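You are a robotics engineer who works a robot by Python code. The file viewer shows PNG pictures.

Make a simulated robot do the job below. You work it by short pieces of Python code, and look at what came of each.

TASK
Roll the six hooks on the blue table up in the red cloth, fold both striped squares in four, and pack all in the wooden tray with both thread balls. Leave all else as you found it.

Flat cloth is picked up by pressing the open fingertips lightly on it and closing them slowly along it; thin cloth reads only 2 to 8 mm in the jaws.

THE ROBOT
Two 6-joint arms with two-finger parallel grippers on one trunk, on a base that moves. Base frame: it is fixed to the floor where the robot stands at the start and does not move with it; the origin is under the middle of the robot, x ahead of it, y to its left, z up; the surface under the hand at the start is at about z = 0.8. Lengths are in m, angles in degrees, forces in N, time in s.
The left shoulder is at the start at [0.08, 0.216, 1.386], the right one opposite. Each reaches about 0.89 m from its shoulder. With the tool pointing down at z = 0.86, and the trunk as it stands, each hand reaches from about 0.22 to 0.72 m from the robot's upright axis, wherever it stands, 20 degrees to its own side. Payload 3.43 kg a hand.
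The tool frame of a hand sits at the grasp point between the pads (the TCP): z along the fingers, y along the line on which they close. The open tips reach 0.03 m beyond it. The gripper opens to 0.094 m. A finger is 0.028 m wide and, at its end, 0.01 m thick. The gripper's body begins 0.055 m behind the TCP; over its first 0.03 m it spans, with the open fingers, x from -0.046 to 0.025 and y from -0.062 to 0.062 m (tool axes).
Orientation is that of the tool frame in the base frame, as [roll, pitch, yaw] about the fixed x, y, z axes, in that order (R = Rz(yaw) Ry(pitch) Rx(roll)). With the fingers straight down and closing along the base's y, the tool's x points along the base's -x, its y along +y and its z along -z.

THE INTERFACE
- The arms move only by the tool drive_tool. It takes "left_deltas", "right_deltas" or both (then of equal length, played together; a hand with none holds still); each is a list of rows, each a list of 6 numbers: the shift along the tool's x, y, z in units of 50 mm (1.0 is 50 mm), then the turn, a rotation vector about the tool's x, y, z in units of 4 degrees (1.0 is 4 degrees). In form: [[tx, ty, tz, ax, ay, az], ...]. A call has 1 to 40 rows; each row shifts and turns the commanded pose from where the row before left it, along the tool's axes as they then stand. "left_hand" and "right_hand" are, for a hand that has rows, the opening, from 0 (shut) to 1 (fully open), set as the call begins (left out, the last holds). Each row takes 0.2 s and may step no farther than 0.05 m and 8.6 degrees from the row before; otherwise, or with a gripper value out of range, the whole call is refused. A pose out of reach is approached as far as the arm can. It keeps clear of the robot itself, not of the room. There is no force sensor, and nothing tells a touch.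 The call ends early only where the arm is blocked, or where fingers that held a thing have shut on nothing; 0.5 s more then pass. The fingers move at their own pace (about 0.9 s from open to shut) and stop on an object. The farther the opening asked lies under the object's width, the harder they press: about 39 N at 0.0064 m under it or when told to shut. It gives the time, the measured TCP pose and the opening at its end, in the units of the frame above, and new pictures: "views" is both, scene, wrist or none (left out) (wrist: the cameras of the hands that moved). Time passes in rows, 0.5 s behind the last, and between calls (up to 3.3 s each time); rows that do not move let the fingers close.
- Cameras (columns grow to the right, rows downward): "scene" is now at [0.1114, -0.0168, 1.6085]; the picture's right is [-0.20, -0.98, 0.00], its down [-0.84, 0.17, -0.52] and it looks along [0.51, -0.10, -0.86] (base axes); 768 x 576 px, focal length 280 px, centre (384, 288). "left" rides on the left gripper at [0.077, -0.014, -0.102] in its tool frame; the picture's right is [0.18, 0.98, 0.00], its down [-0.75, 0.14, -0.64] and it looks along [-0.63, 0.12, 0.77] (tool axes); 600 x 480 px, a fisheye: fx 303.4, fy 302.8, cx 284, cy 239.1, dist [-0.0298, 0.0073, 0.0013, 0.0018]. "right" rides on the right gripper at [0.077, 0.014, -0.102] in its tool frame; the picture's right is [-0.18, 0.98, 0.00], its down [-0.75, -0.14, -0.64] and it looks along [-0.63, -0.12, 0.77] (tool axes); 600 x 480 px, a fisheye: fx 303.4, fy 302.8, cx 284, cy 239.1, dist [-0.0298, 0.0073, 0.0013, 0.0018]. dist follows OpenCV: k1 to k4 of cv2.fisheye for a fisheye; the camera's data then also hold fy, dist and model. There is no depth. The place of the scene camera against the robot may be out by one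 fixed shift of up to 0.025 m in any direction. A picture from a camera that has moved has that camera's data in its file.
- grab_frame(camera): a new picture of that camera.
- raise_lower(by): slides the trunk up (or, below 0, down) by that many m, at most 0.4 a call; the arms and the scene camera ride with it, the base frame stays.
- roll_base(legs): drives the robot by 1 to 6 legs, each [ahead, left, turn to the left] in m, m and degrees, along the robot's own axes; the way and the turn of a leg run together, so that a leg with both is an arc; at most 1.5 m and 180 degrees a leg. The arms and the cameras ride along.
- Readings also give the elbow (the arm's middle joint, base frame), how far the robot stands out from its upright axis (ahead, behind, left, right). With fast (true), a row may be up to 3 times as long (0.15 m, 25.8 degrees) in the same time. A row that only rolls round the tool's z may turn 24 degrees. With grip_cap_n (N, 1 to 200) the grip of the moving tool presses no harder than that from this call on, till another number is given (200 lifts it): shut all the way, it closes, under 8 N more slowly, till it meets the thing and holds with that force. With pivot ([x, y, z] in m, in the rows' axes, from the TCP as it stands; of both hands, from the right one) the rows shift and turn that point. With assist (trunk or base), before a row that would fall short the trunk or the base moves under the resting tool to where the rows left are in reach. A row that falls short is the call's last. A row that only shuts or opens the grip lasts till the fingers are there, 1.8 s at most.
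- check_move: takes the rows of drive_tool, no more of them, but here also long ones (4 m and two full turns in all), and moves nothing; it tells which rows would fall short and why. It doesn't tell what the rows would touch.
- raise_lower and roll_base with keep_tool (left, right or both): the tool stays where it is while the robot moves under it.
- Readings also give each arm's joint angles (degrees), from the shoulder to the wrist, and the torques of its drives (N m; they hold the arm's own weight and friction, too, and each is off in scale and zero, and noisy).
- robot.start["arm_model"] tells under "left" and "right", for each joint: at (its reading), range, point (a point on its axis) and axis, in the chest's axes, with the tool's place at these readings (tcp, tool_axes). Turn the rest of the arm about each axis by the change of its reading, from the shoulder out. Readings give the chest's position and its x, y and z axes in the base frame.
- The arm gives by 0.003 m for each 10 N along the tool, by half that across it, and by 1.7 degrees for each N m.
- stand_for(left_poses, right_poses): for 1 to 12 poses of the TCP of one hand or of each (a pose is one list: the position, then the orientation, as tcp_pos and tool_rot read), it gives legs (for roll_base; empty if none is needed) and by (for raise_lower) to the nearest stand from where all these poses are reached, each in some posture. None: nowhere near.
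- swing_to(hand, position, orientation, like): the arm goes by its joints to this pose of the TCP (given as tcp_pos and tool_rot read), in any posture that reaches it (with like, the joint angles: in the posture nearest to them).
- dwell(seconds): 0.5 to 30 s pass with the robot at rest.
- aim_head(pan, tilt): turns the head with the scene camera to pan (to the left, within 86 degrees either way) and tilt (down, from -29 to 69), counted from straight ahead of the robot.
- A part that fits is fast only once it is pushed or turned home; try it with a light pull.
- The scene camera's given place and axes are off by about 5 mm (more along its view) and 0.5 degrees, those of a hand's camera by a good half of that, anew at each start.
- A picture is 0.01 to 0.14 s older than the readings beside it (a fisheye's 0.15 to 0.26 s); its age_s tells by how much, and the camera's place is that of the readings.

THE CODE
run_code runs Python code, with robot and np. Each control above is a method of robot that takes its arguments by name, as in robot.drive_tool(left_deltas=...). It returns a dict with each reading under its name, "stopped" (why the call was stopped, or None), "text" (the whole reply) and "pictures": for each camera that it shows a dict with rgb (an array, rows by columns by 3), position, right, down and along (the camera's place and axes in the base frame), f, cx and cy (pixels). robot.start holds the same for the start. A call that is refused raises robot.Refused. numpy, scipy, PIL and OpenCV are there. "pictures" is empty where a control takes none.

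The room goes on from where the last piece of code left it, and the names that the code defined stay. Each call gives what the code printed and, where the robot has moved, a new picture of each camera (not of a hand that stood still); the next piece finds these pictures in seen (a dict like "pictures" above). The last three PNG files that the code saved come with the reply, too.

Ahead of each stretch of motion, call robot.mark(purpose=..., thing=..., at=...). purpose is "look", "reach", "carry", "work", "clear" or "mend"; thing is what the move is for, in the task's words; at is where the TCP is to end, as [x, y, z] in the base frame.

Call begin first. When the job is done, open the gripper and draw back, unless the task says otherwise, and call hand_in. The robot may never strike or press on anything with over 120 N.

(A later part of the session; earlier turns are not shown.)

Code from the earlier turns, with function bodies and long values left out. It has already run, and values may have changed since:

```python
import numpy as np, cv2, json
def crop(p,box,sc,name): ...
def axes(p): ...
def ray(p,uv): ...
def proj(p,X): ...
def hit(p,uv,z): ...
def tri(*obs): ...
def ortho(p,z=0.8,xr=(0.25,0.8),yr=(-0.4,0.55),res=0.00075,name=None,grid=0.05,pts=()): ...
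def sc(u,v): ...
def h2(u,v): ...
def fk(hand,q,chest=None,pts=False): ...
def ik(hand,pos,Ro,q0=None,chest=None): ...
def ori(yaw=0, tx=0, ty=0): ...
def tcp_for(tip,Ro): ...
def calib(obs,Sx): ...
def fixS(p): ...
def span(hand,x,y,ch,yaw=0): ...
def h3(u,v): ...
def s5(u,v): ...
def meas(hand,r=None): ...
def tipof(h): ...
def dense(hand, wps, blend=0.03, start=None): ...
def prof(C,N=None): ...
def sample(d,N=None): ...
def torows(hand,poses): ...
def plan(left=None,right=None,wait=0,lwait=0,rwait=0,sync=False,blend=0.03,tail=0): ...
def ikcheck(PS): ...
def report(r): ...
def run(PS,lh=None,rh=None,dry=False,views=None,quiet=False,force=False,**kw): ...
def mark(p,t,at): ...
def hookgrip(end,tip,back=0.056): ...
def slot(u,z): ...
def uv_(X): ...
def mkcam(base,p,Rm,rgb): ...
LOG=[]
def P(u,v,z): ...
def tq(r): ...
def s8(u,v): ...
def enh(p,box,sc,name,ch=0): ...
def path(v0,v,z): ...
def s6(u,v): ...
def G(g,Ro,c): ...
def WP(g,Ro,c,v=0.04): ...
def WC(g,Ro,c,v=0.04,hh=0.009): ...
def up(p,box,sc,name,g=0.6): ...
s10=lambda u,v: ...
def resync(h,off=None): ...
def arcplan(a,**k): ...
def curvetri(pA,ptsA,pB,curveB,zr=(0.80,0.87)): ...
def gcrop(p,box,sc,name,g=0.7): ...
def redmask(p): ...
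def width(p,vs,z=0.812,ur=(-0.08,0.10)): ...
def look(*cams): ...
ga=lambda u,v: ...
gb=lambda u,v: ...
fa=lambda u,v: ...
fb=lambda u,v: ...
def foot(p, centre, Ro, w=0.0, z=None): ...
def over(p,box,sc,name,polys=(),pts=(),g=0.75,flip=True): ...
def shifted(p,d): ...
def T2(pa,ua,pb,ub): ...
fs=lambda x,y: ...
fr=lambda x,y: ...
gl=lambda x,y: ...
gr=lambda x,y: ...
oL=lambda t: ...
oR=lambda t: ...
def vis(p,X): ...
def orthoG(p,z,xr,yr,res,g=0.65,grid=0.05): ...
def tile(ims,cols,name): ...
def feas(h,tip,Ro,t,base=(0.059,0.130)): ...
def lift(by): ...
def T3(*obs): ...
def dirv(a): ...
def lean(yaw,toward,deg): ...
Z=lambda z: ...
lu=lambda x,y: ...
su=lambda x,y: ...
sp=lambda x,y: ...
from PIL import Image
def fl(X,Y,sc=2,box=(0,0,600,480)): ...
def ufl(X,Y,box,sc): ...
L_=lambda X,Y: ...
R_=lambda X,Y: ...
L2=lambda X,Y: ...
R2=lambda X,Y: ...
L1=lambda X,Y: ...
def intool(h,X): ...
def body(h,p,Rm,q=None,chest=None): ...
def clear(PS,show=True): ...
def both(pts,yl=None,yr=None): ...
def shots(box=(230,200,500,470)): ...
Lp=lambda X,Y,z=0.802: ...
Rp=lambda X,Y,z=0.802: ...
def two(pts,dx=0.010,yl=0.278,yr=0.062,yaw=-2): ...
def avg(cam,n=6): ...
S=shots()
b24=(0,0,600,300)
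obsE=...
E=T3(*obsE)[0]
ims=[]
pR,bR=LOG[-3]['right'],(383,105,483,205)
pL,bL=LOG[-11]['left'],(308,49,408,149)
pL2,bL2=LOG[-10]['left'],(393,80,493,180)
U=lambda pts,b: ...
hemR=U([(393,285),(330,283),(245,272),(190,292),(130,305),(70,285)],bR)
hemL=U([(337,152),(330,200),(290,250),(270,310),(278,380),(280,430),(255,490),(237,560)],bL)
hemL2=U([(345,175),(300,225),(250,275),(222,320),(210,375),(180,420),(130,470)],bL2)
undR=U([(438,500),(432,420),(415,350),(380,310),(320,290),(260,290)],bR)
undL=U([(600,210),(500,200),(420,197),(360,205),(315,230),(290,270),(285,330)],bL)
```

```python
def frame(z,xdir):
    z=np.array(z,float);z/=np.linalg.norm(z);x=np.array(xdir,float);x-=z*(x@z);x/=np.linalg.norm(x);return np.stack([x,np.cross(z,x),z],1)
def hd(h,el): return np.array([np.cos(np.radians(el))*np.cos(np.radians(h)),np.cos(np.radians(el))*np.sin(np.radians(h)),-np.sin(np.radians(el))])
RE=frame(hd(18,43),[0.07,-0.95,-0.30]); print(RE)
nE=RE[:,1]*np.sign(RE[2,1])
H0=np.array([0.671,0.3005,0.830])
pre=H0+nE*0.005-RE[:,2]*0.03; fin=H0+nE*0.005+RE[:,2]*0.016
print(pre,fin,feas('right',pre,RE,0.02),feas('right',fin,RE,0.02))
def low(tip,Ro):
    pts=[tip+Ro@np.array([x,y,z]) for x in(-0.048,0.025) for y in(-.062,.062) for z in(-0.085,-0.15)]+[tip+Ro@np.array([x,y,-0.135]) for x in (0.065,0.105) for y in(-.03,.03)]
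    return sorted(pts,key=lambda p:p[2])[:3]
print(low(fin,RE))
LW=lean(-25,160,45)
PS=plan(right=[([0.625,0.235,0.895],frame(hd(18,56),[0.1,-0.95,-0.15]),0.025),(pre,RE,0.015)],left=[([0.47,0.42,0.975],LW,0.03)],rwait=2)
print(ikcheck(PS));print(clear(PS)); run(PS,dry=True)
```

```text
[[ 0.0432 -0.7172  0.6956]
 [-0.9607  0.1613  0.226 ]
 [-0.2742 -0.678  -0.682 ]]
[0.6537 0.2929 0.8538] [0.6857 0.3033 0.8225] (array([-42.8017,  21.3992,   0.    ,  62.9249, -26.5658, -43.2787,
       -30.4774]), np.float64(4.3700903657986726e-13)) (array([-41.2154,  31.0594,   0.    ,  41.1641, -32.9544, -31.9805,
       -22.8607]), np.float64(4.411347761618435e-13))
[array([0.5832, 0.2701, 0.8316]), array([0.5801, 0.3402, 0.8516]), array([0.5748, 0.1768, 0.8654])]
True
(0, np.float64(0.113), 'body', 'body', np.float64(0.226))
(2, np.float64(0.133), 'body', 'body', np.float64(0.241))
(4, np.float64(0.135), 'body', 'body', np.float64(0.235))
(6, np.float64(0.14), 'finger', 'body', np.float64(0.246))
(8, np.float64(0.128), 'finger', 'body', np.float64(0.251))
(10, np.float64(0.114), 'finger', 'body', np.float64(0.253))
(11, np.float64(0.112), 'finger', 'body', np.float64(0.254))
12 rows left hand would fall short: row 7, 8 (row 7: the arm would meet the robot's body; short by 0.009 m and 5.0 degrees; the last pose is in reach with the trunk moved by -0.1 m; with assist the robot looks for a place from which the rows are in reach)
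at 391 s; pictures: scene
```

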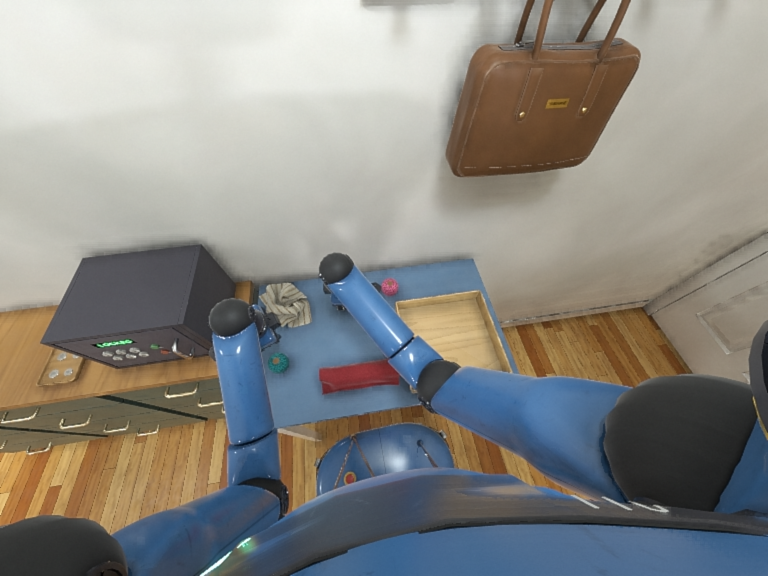

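```python
LW=lean(-25,155,45)
PS=plan(right=[([0.625,0.235,0.895],frame(hd(18,56),[0.1,-0.95,-0.15]),0.025),(pre,RE,0.015)],left=[([0.50,0.42,0.945],LW,0.03)],rwait=1,tail=1)
t=robot.check_move(**{h+'_deltas':torows(h,ps) for h,ps in PS.items()})['text'];print(t,clear(PS,False))
if 'every row' in t:
    mark('reach','beige striped square',fin)
    run(PS,rh=0.02,lh=0.04)
    S=shots(); up(S['right'],(160,60,400,260),5,'r.png',g=0.8); up(S['left'],(0,0,600,480),2,'l.png')
```

```text
every row is in reach (10, np.float64(0.098), 'finger', 'body', np.float64(0.219))
12 rows
left tip [0.5001 0.4209 0.9453] err mm [0.  0.7 0.3] deg 0.4 w 0.04 q [34.5, -15.1, 0.0, 123.5, 37.7, -82.9, -55.6]
right tip [0.6518 0.2943 0.8545] err mm [-2.   1.2  0.5] deg 0.5 w 0.0193 q [-43.0, 20.9, 0.0, 63.6, -26.5, -43.0, -30.7]
t 393.9 stopped None chest [0.0595, 0.1303, 1.4062]
at 394 s; pictures: scene, right, left, s.png, r.png, l.png
```

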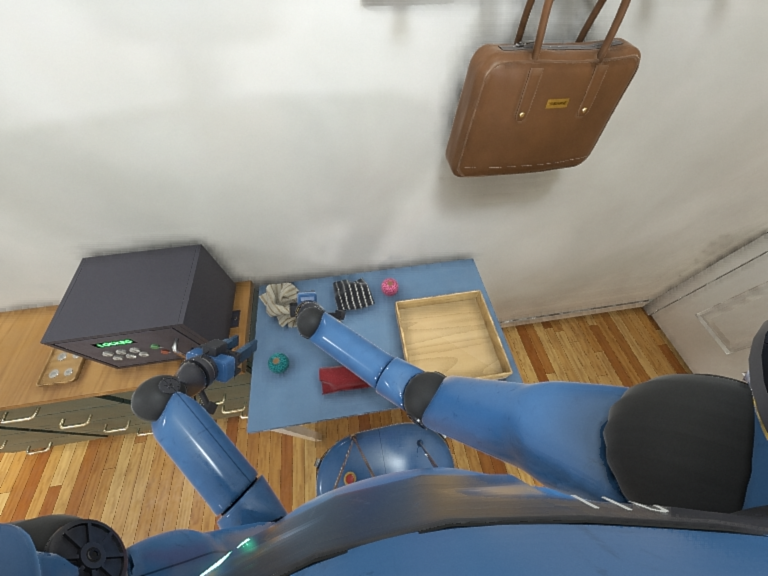

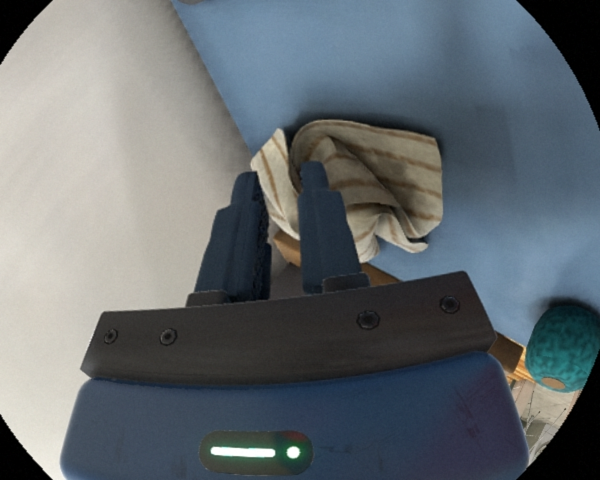

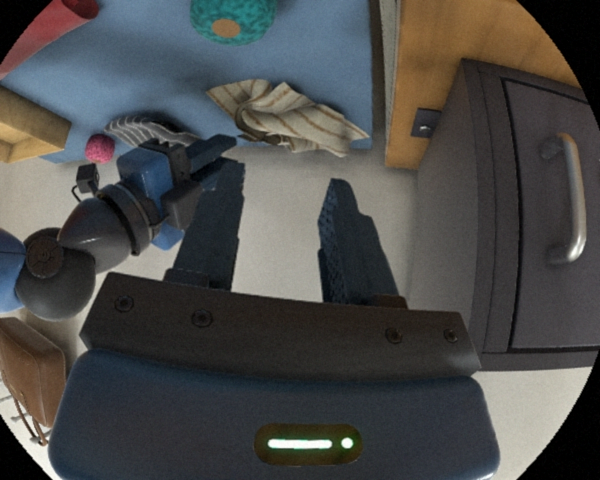

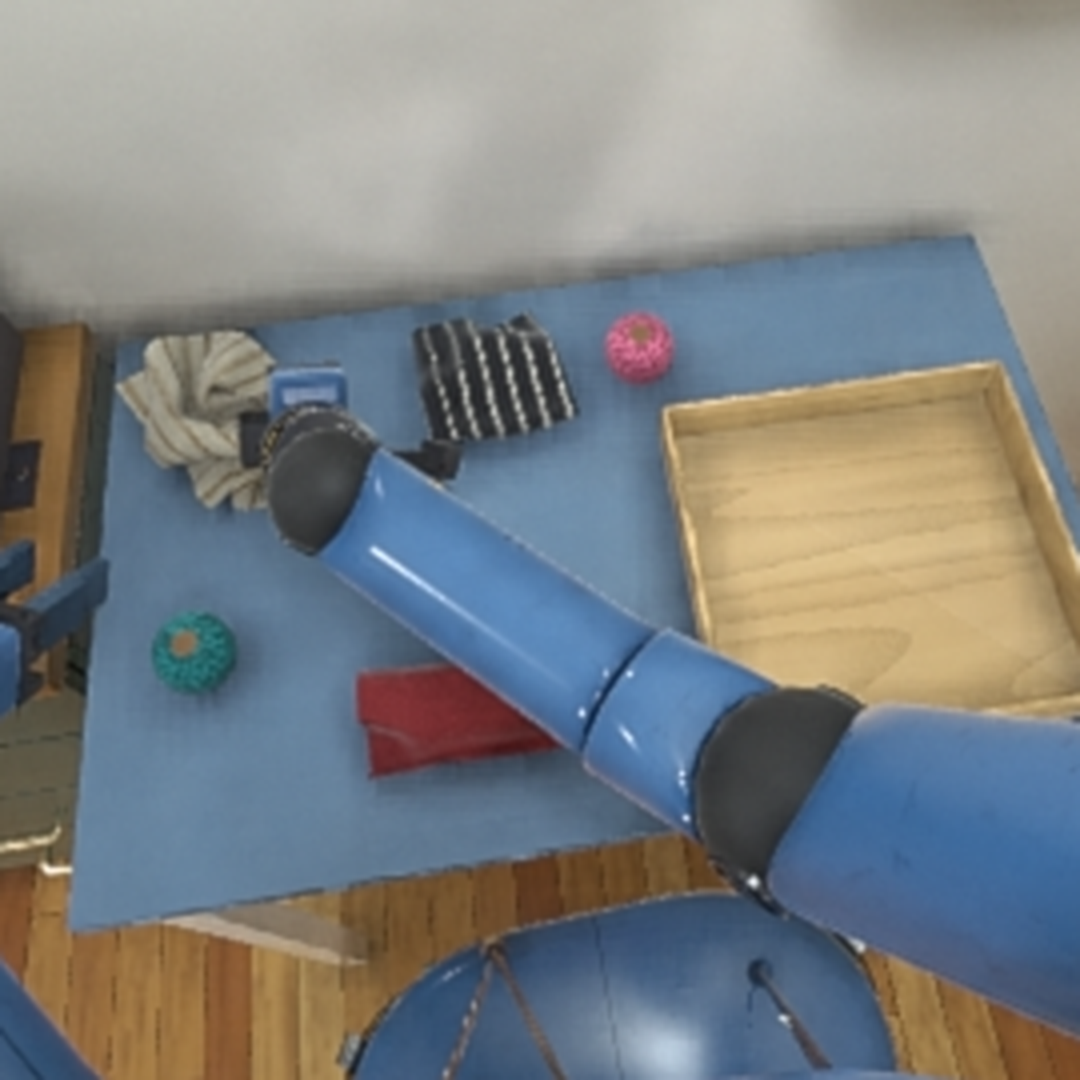

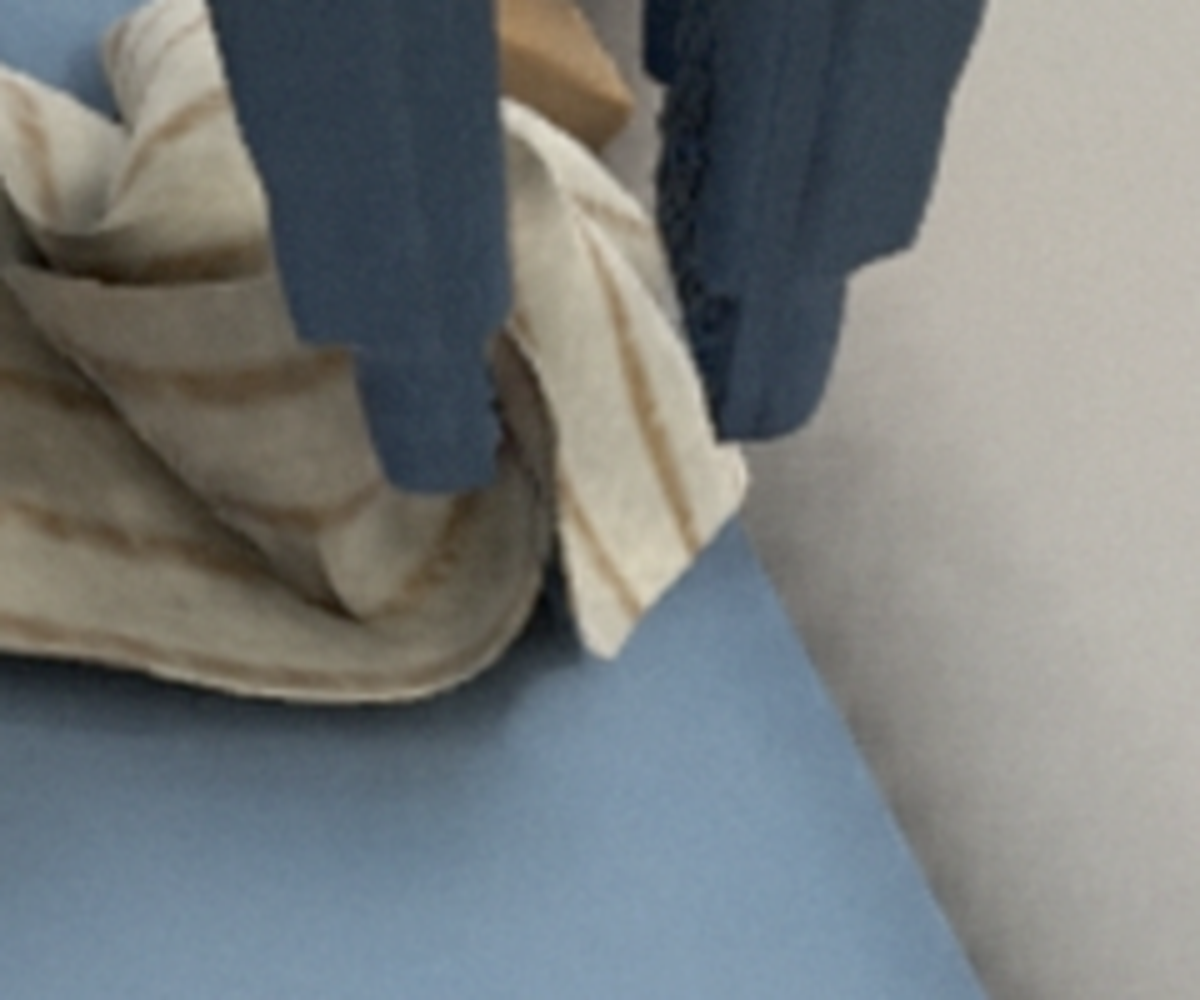

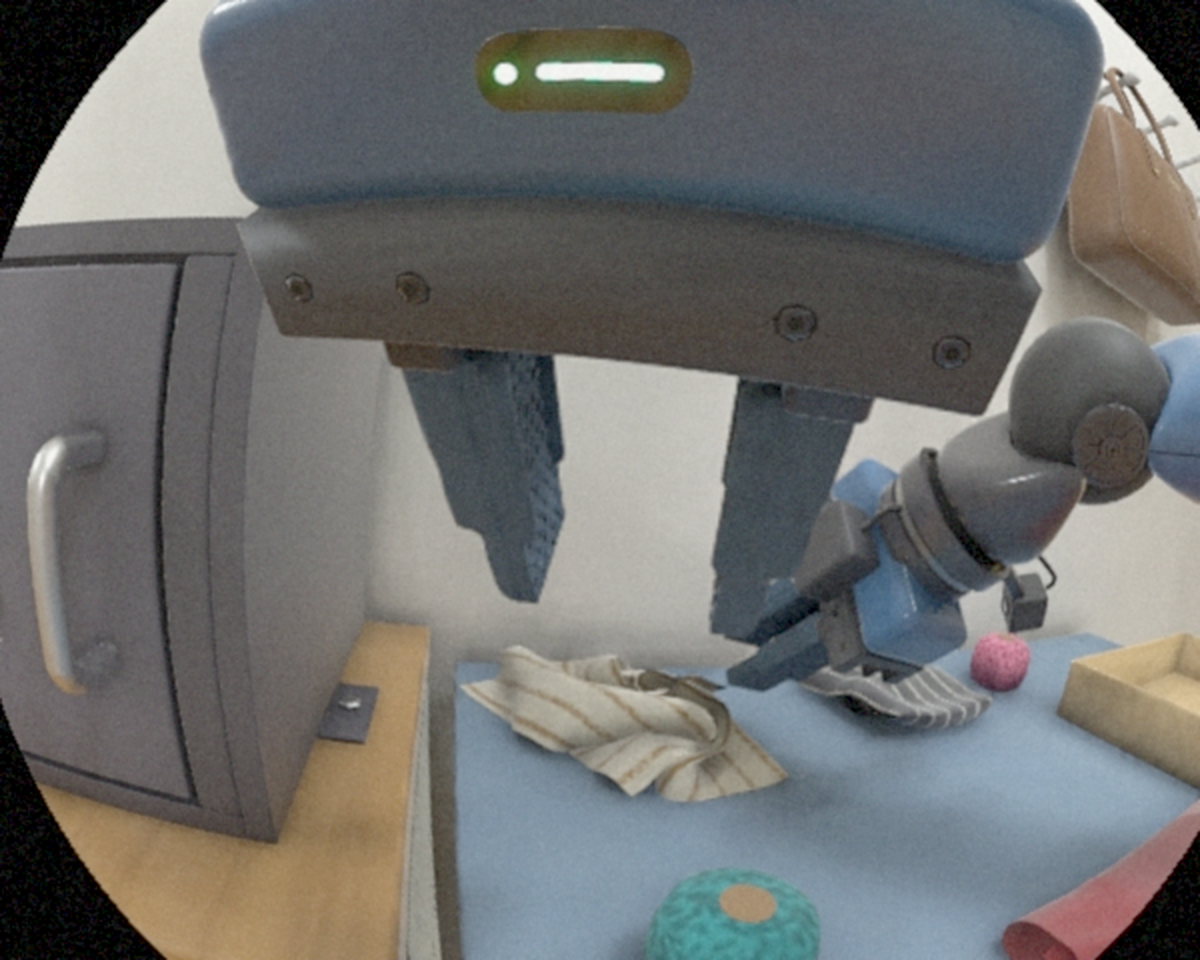

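```python
bq=(160,60,400,260)
Rn=lambda X,Y:(S['right'],ufl(X,Y,bq,5))
for nm,a,b in [('E',(605,657),(393,285)),('s1',(640,615),(365,243)),('s2',(697,552),(325,205)),('s3',(745,480),(275,138))]:
    X,e=T3(Rn(*a),(pR,ufl(*b,bR,6)));print(nm,X,e,intool('right',X))
for nm,a,b in [('E',(605,657),(337,152)),('s1',(640,615),(300,178)),('s2',(697,552),(255,222)),('s3',(745,480),(180,265))]:
    X,e=T3(Rn(*a),(pL,ufl(*b,bL,6)));print('L',nm,X,e,intool('right',X))
hemN=[ufl(*p,bq,5) for p in [(590,650),(570,590),(558,500),(548,420),(525,345)]]
for X,d in curvetri(S['right'],hemN,pL,hemL,zr=(0.80,0.87)): print('hem',X,round(d,1),intool('right',X))
undN=[ufl(*p,bq,5) for p in [(300,700),(420,695),(490,660),(535,590),(550,510),(545,430)]]
for X,d in curvetri(S['right'],undN,pL,undL,zr=(0.80,0.87)): print('und',X,round(d,1),intool('right',X))
up(S['left'],(85,95,215,165),10,'l.png')
```

```text
E [0.6847 0.2917 0.8161] [3.8 3.8] [14.9  2.2 48.3]
s1 [0.6919 0.2972 0.8194] [3. 3.] [ 9.  -4.4 52.4]
s2 [0.6932 0.3004 0.8298] [4. 4.] [  3.1 -11.9  47. ]
s3 [0.7047 0.3106 0.8359] [2.8 2.8] [ -7.7 -22.6  53.2]
L E [0.677  0.2843 0.8223] [2.4 2.4] [19.8  2.3 37. ]
L s1 [0.6807 0.2892 0.8257] [3.6 3.6] [14.4 -1.9 38.4]
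L s2 [0.6849 0.2963 0.8316] [6.6 6.6] [ 6.2 -7.8 39. ]
L s3 [0.6912 0.3051 0.838 ] [7.8 7.8] [ -3.7 -15.3  41.1]
hem [0.6774 0.2844 0.823 ] 3.6 [19.6  1.5 36.8]
hem [0.6717 0.2884 0.828 ] 0.3 [14.1  2.8 30.4]
hem [0.6669 0.2951 0.835 ] 0.2 [ 5.5  2.6 23.9]
hem [0.6697 0.3078 0.8365] 0.0 [-7.   1.5 27.8]
hem [0.6667 0.3164 0.84  ] 0.1 [-16.4   2.7  25.4]
und [0.6472 0.2834 0.806 ] 0.2 [23.7 34.5 27.1]
und [0.6636 0.286  0.808 ] 0.3 [21.5 21.9 37.8]
und [0.6724 0.2897 0.8125] 0.0 [17.1 13.1 41.7]
und [0.6768 0.2964 0.8195] 1.1 [ 9.   6.2 41.6]
und [0.671  0.2987 0.8305] 1.4 [ 3.5  3.2 30.7]
und [0.6622 0.2996 0.8405] 0.0 [-0.6  2.9 18. ]
at 394 s; pictures: l.png
```

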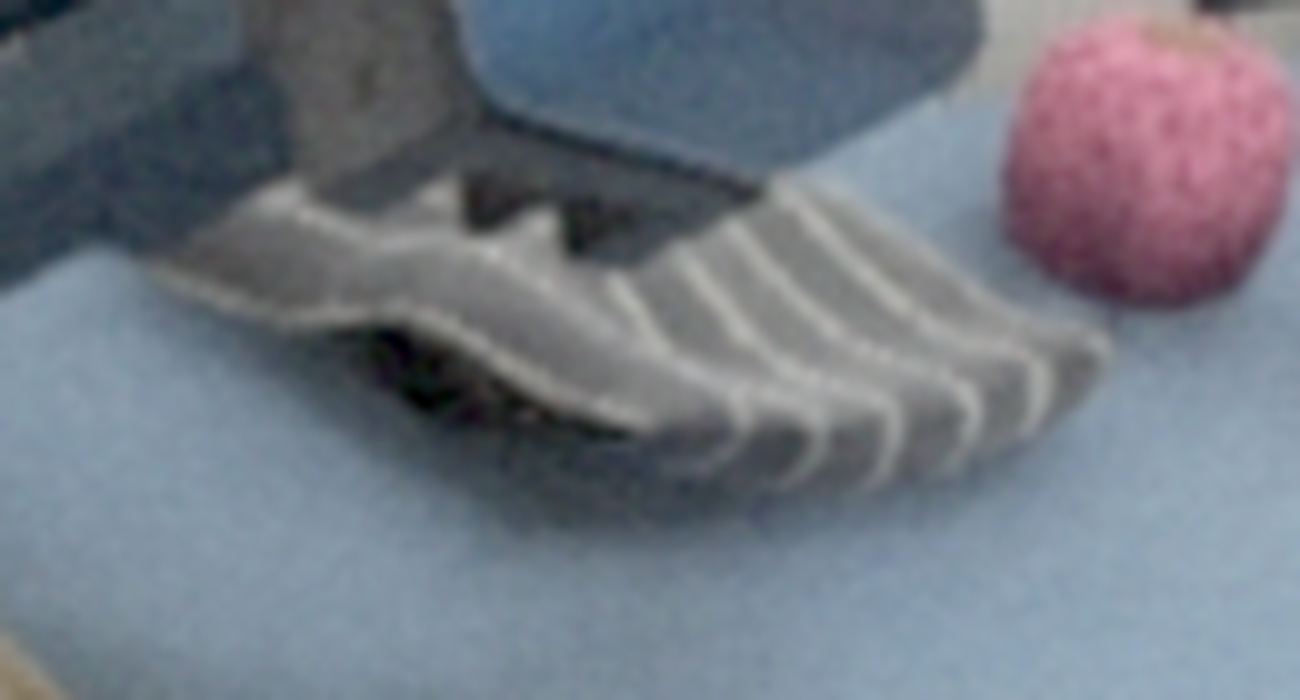

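```python
t0=tipof('right').copy()
def tl(x,y,z): return t0+RE@np.array([x,y,z])/1000
run(plan(right=[(tl(7,-3.5,18),RE,0.008),(tl(8,-3.5,36),RE,0.006)],blend=0.006,tail=1))
look('right','left');S=LOG[-1]; up(S['right'],(190,100,370,250),7,'r.png',g=0.8); up(S['left'],(190,90,310,170),10,'l.png')
```

```text
8 rows
left tip [0.5001 0.4209 0.9454] err mm [0.  0.7 0.4] deg 0.4 w 0.04 q [34.5, -15.1, 0.0, 123.5, 37.7, -82.9, -55.6]
right tip [0.6801 0.2937 0.8303] err mm [-1.5  0.7  0.7] deg 0.5 w 0.0193 q [-40.7, 26.9, 0.0, 49.6, -29.1, -34.9, -27.9]
t 395.7 stopped None chest [0.0595, 0.1302, 1.4063]
at 396 s; pictures: scene, right, r.png, l.png
```

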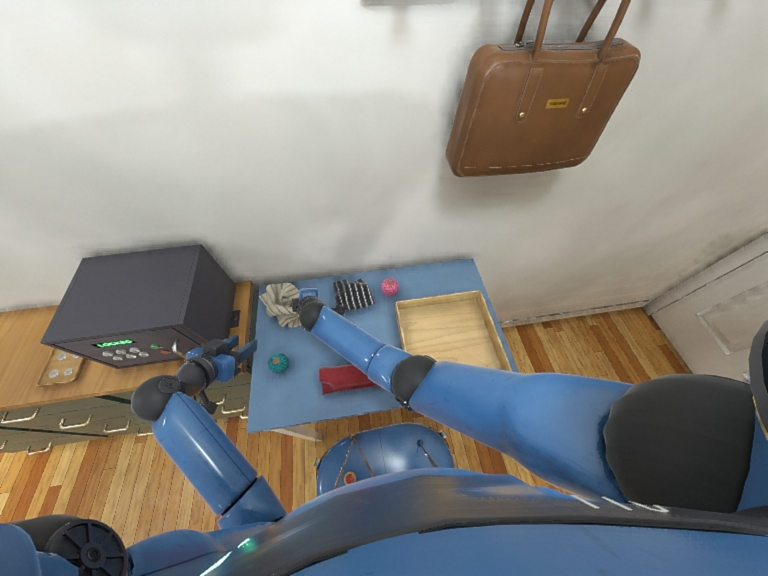

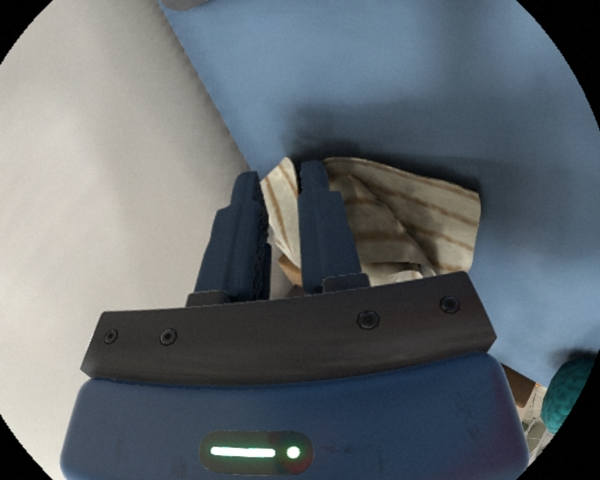

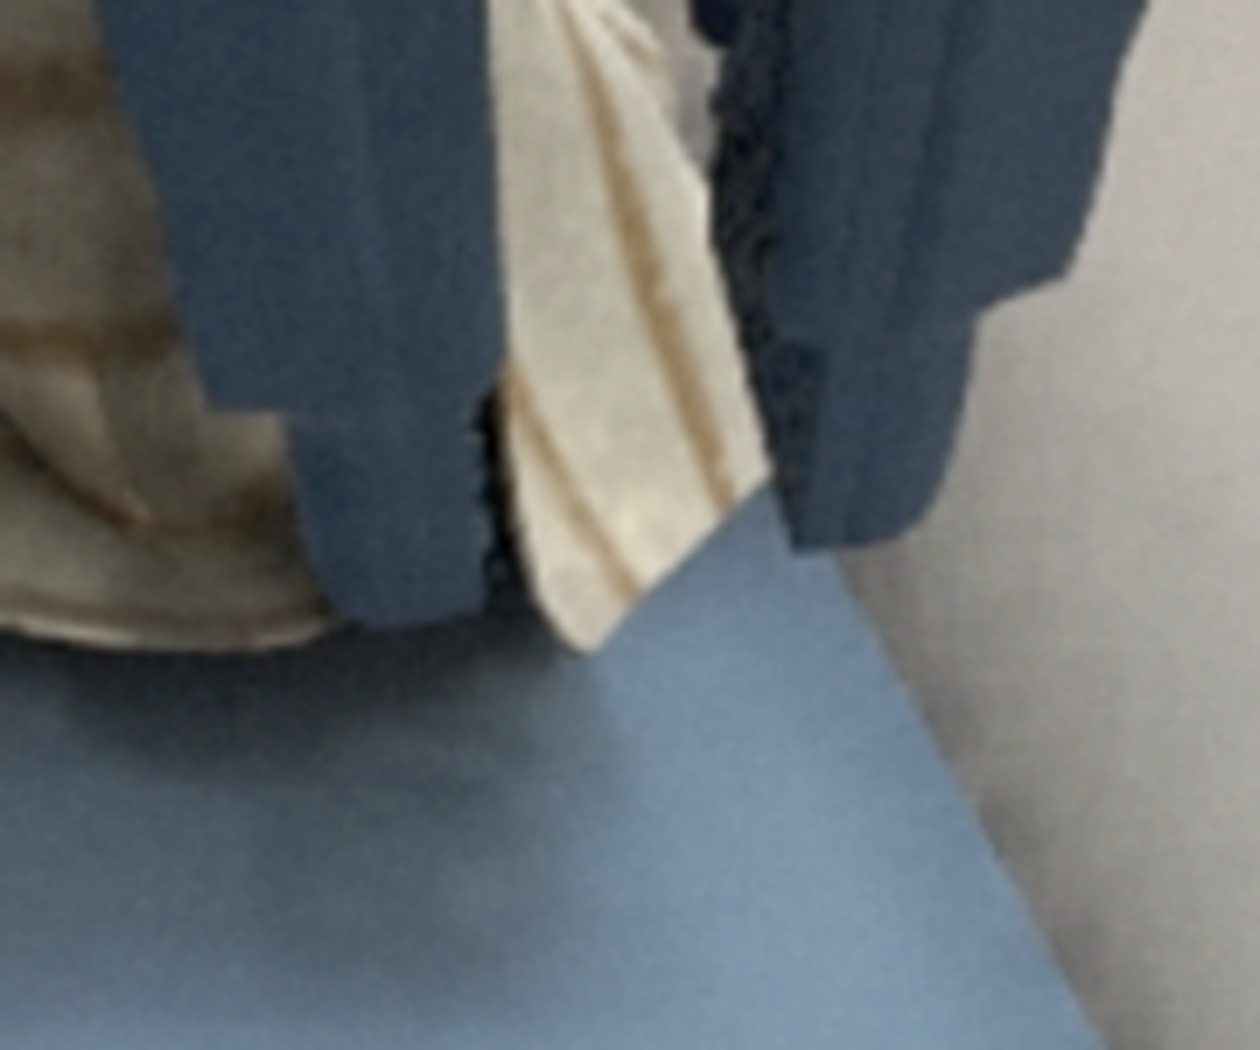

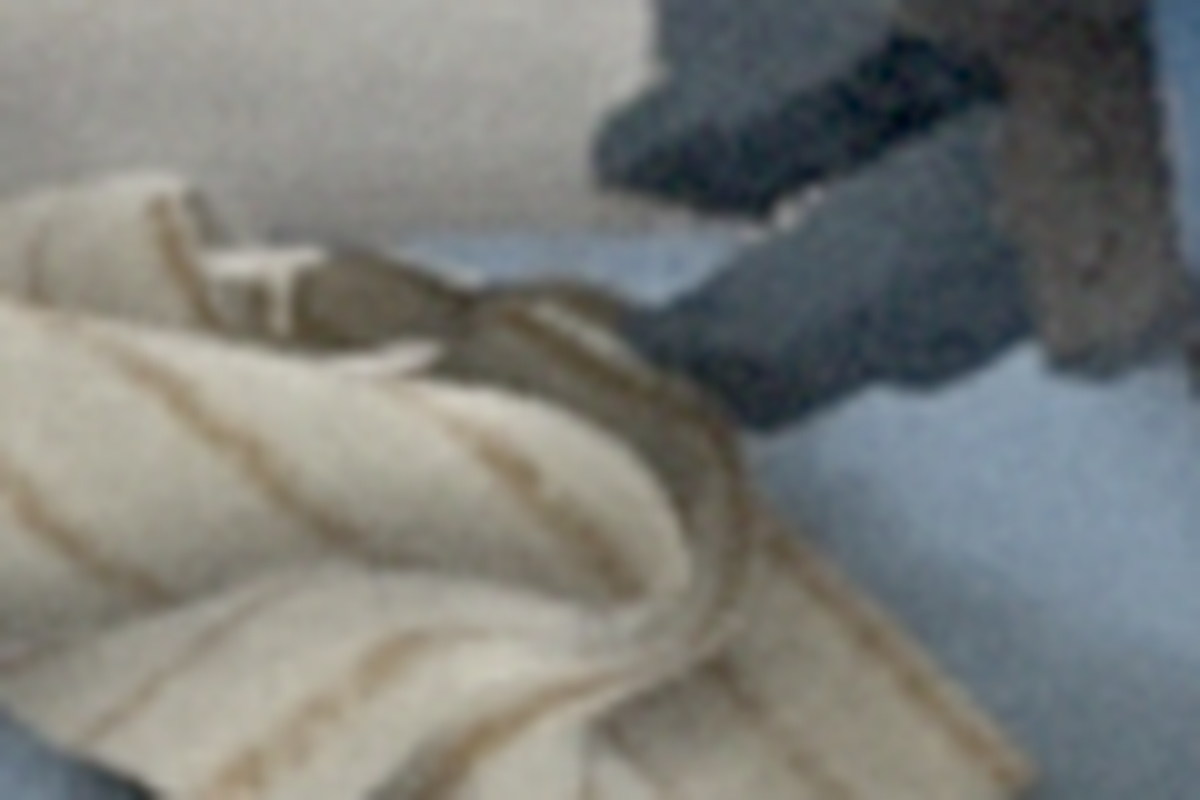

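```python
Sp=LOG[-2]; bq2=(190,100,370,250)
Rn0=lambda X,Y:(Sp['right'],ufl(X,Y,bq,5)); Rn1=lambda X,Y:(S['right'],ufl(X,Y,bq2,7))
for nm,a,b in [('E',(605,657),(590,655)),('s1',(640,615),(640,598)),('s2',(697,552),(735,507)),('s1hem',(560,490),(508,365))]:
    X,e=T3(Rn0(*a),Rn1(*b));print(nm,X,e,intool('right',X))
X,e=T3(Rn1(590,655),*obsE);print(X,e,intool('right',X))
p,Rm=meas('right');tp=p+Rm[:,2]*.03
over(S['right'],bq2,7,'r.png',polys=[proj(S['right'],np.array([tp+Rm@np.array(v)/1000 for v in [(11,y,-20),(11,y,0),(-11,y,0),(-11,y,-20)]])) for y in(9.7,-9.7)],g=0.7)
```

```text
E [0.7178 0.3115 0.7958] [0.1 0.1] [-5.6 -0.7 53.8]
s1 [0.7267 0.3196 0.7986] [0.2 0.2] [-13.6  -7.7  60. ]
s2 [0.7391 0.33   0.8062] [0.1 0.1] [-25.1 -20.1  65.9]
s1hem [0.6948 0.3217 0.8166] [0.1 0.1] [-22.3   3.2  26. ]
[0.679  0.2857 0.8205] [6.4 5.6 1.2 3.4 1. ] [10.3  6.2  4. ]
at 396 s; pictures: r.png
```

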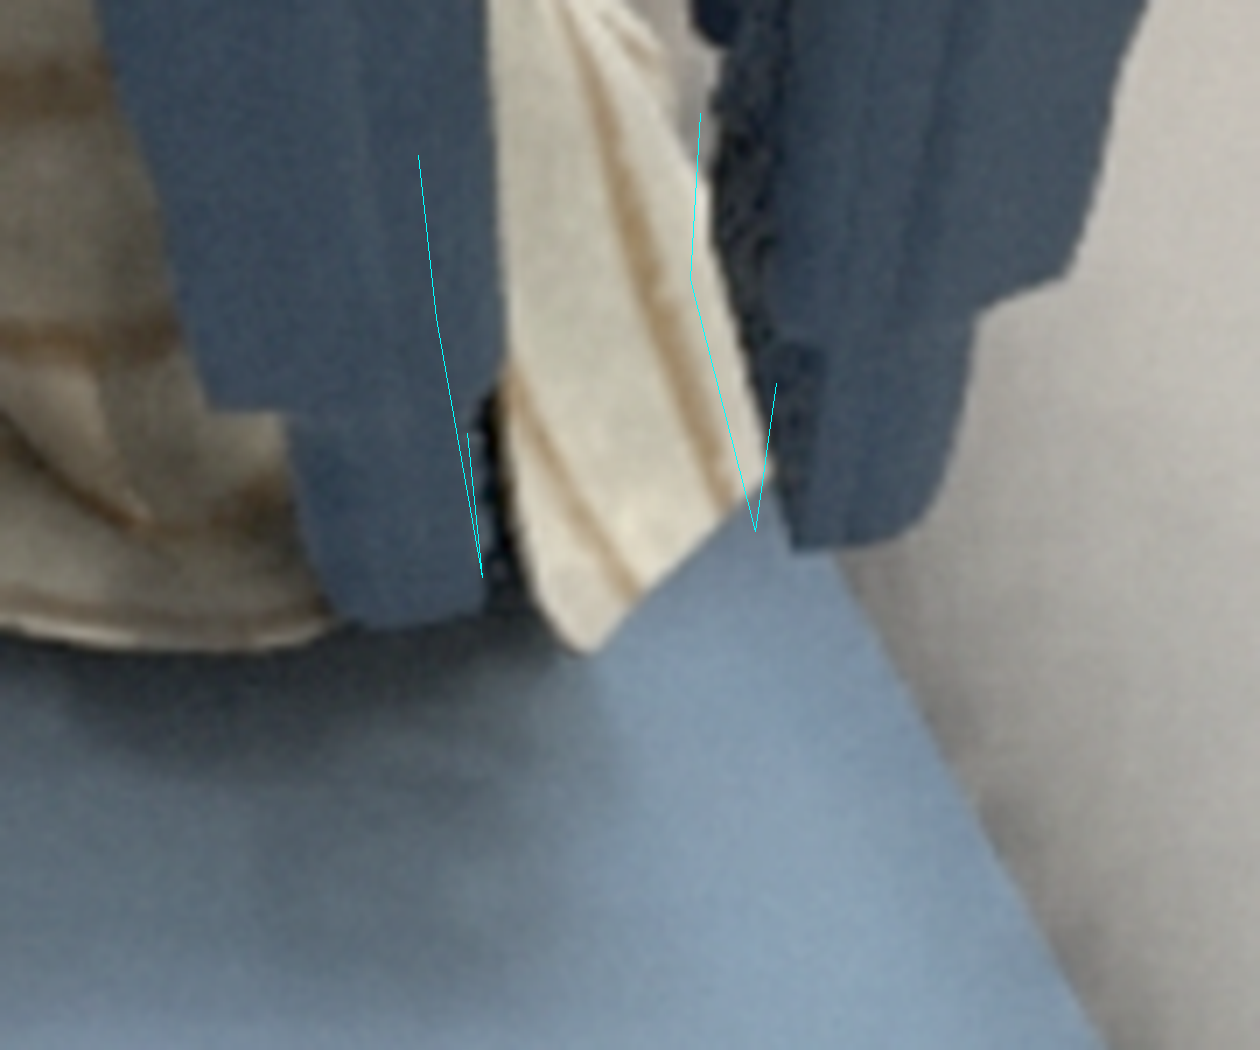

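```python
ims=[]
for d in (LOG[-2],LOG[-1]):
    a=(d['left']['rgb'][70:170,195:345]/255.)**0.6*255
    ims.append(Image.fromarray(a.astype(np.uint8)[::-1,::-1]).resize((1200,800),Image.LANCZOS))
tile(ims,1,'t.png')
for k,d in enumerate((LOG[-2],LOG[-1])):
    print(hit(d['right'],[(436,139),(480,194)][k],0.802))
```

```text
[0.5932 0.2839 0.802 ]
[0.5921 0.2837 0.802 ]
at 396 s; pictures: t.png
```

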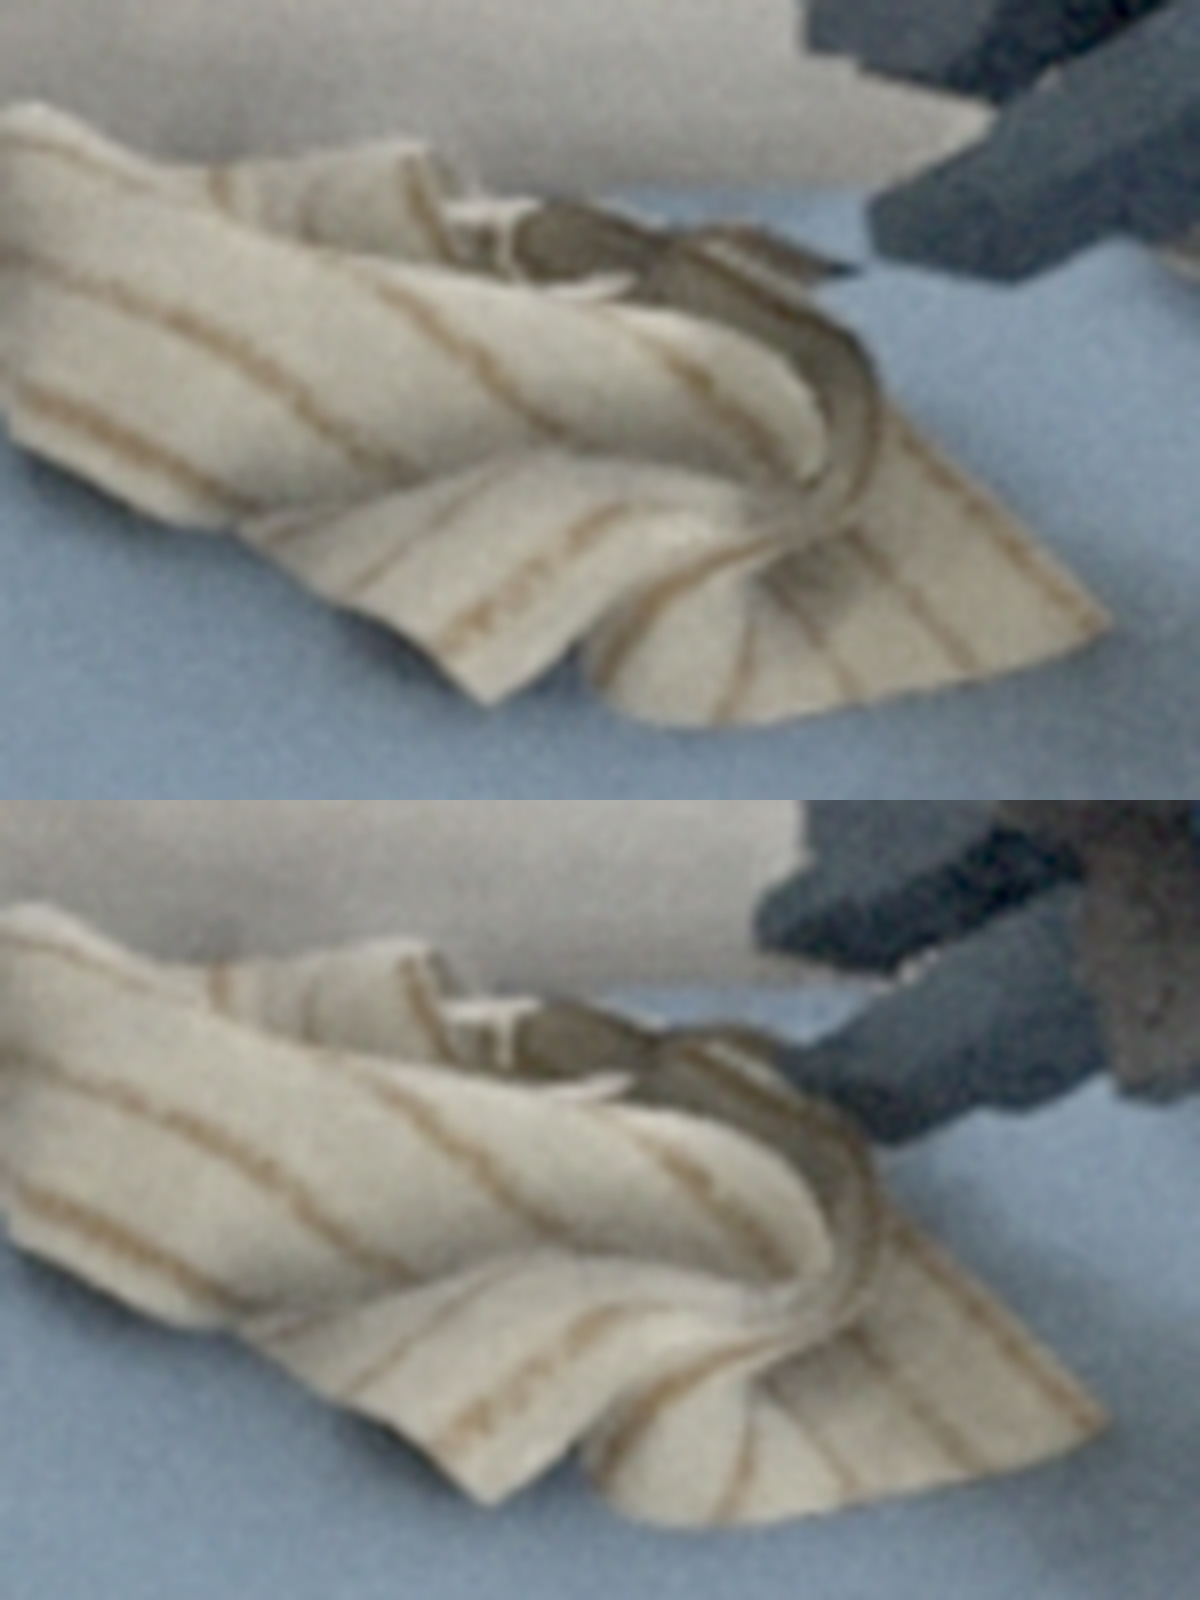

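```python
mark('mend','beige striped square',tl(10,1,47))
run(plan(right=[(tl(9,-2.5,27),RE,0.006),(tl(10,1.5,28),RE,0.004),(tl(10,1.0,47),RE,0.006)],blend=0.002,tail=1))
look('right','left');S=LOG[-1]; up(S['right'],(190,100,370,250),7,'r.png',g=0.8); up(S['left'],(190,90,310,170),10,'l.png')
```

```text
8 rows
left tip [0.5002 0.421  0.9454] err mm [0.1 0.8 0.4] deg 0.4 w 0.04 q [34.5, -15.1, 0.0, 123.5, 37.7, -82.9, -55.6]
right tip [0.6846 0.2951 0.819 ] err mm [-1.6  0.8  0.5] deg 0.5 w 0.0193 q [-40.5, 29.2, 0.0, 43.5, -31.7, -31.5, -24.7]
t 397.3 stopped None chest [0.0596, 0.1303, 1.4063]
at 398 s; pictures: scene, right, r.png, l.png
```

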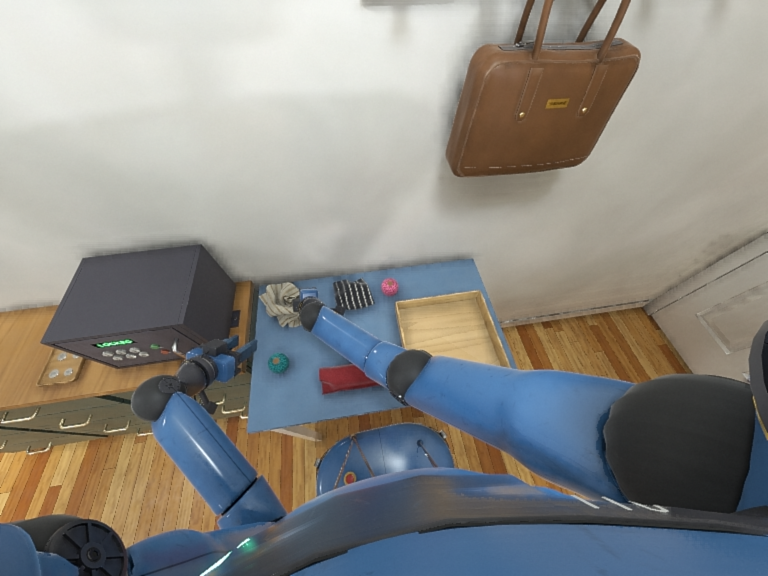

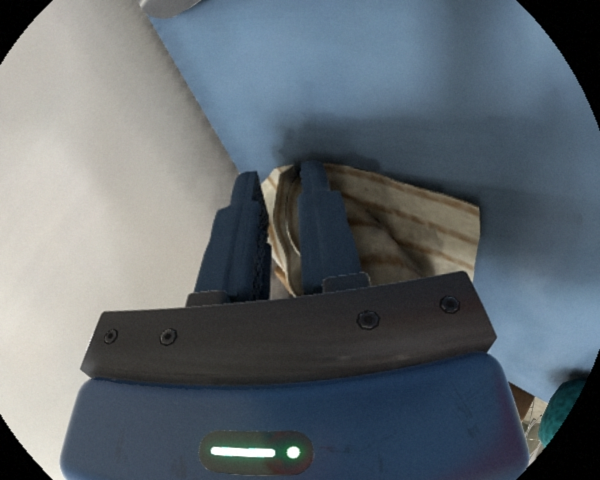

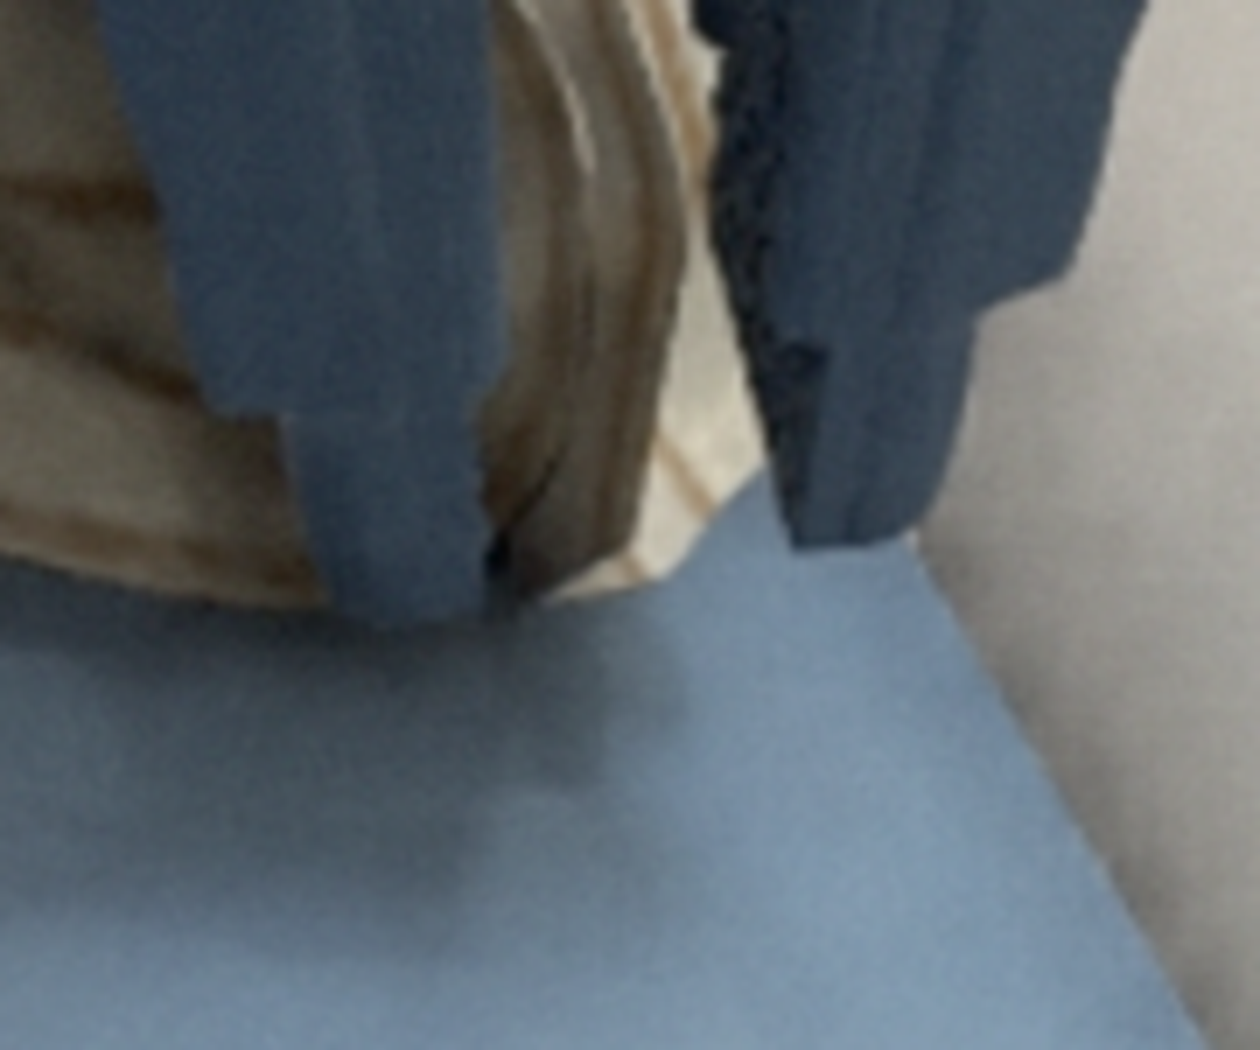

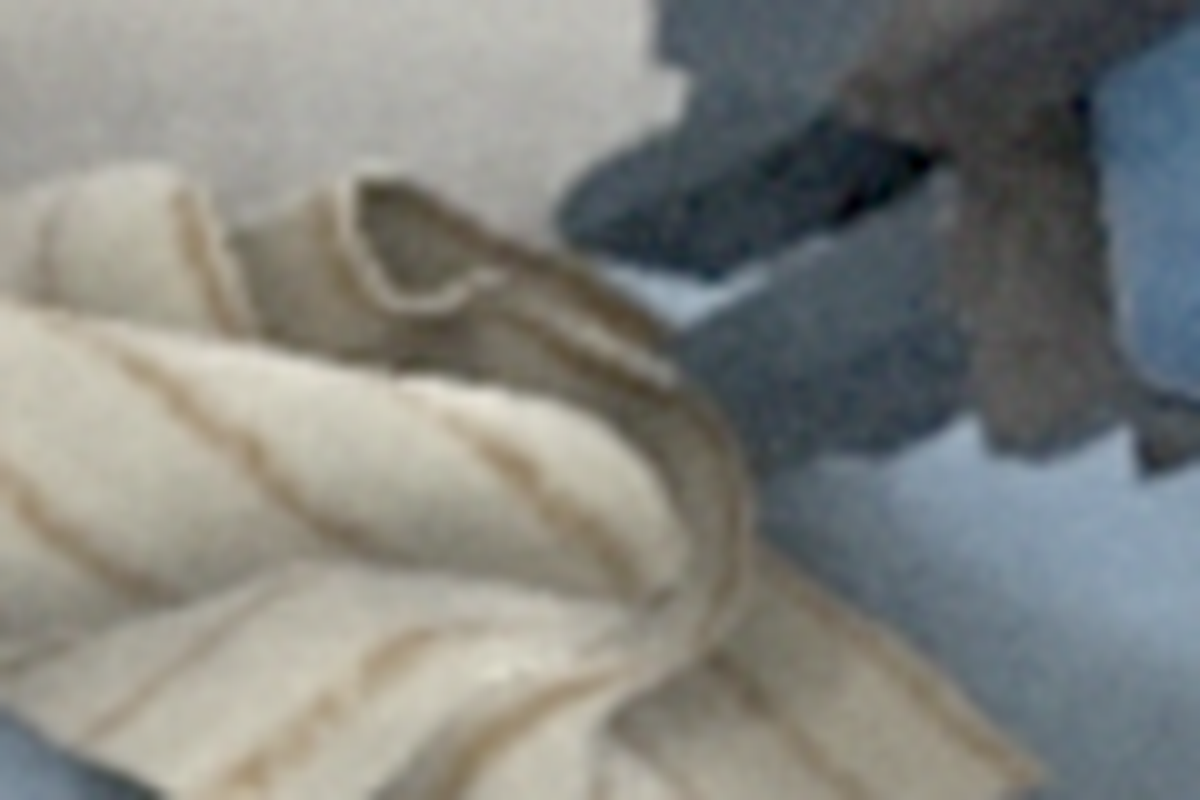

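```python
bl3=(190,90,310,170)
hL=[ufl(*p,bl3,10) for p in [(355,180),(410,178),(480,222),(560,250),(620,290),(680,340),(740,390),(780,425)]]
hR=[ufl(*p,bq2,7) for p in [(632,550),(645,470),(662,390),(680,290),(688,220),(660,110),(615,10)]]
for X,d in curvetri(S['right'],hR,S['left'],hL,zr=(0.80,0.87)): print('hem',X,round(d,1),intool('right',X))
uL=[ufl(*p,bl3,10) for p in [(400,300),(450,295),(480,270),(530,290),(600,335),(670,380),(720,420)]]
uR=[ufl(*p,bq2,7) for p in [(500,540),(555,460),(585,350),(592,180),(570,90),(525,10)]]
for X,d in curvetri(S['right'],uR,S['left'],uL,zr=(0.80,0.87)): print('rim',X,round(d,1),intool('right',X))
p,Rm=meas('right');tp=p+Rm[:,2]*.03
pads=[np.array([tp+Rm@np.array(v)/1000 for v in [(12,y,-20),(12,y,0),(-12,y,0),(-12,y,-20)]]) for y in(9.7,-9.7)]
over(S['left'],bl3,10,'l.png',polys=[proj(S['left'],q) for q in pads],g=0.55)
up(S['right'],(240,140,330,300),7,'r.png',g=0.5)
```

```text
hem [0.6853 0.284  0.817 ] 0.1 [11.3 -0.9 -0.8]
hem [0.686  0.2889 0.8205] 0.3 [ 5.6 -3.  -1.5]
hem [0.6864 0.2936 0.8245] 0.0 [ 0.  -5.3 -2.9]
hem [0.6879 0.3007 0.829 ] 0.3 [-8.  -8.3 -3.2]
hem [0.6879 0.3051 0.8325] 0.2 [-13.2 -10.   -4.6]
hem [0.6863 0.3141 0.836 ] 0.2 [-22.8  -9.8  -5.9]
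hem [0.681  0.3197 0.8395] 0.2 [-29.5  -7.6 -10.7]
rim [0.677  0.2858 0.813 ] 0.0 [10.2  8.  -3.5]
rim [0.6813 0.2917 0.817 ] 0.0 [ 3.7  3.1 -1.7]
rim [0.6836 0.2994 0.822 ] 0.3 [-5.  -0.7 -1.8]
rim [0.6902 0.3196 0.826 ] 0.1 [-25.2  -4.9   4.9]
rim [0.6816 0.3183 0.8325] 0.1 [-26.1  -3.4  -5.9]
rim [0.6755 0.3211 0.8355] 0.0 [-30.   -0.7 -11.5]
at 398 s; pictures: l.png, r.png
```

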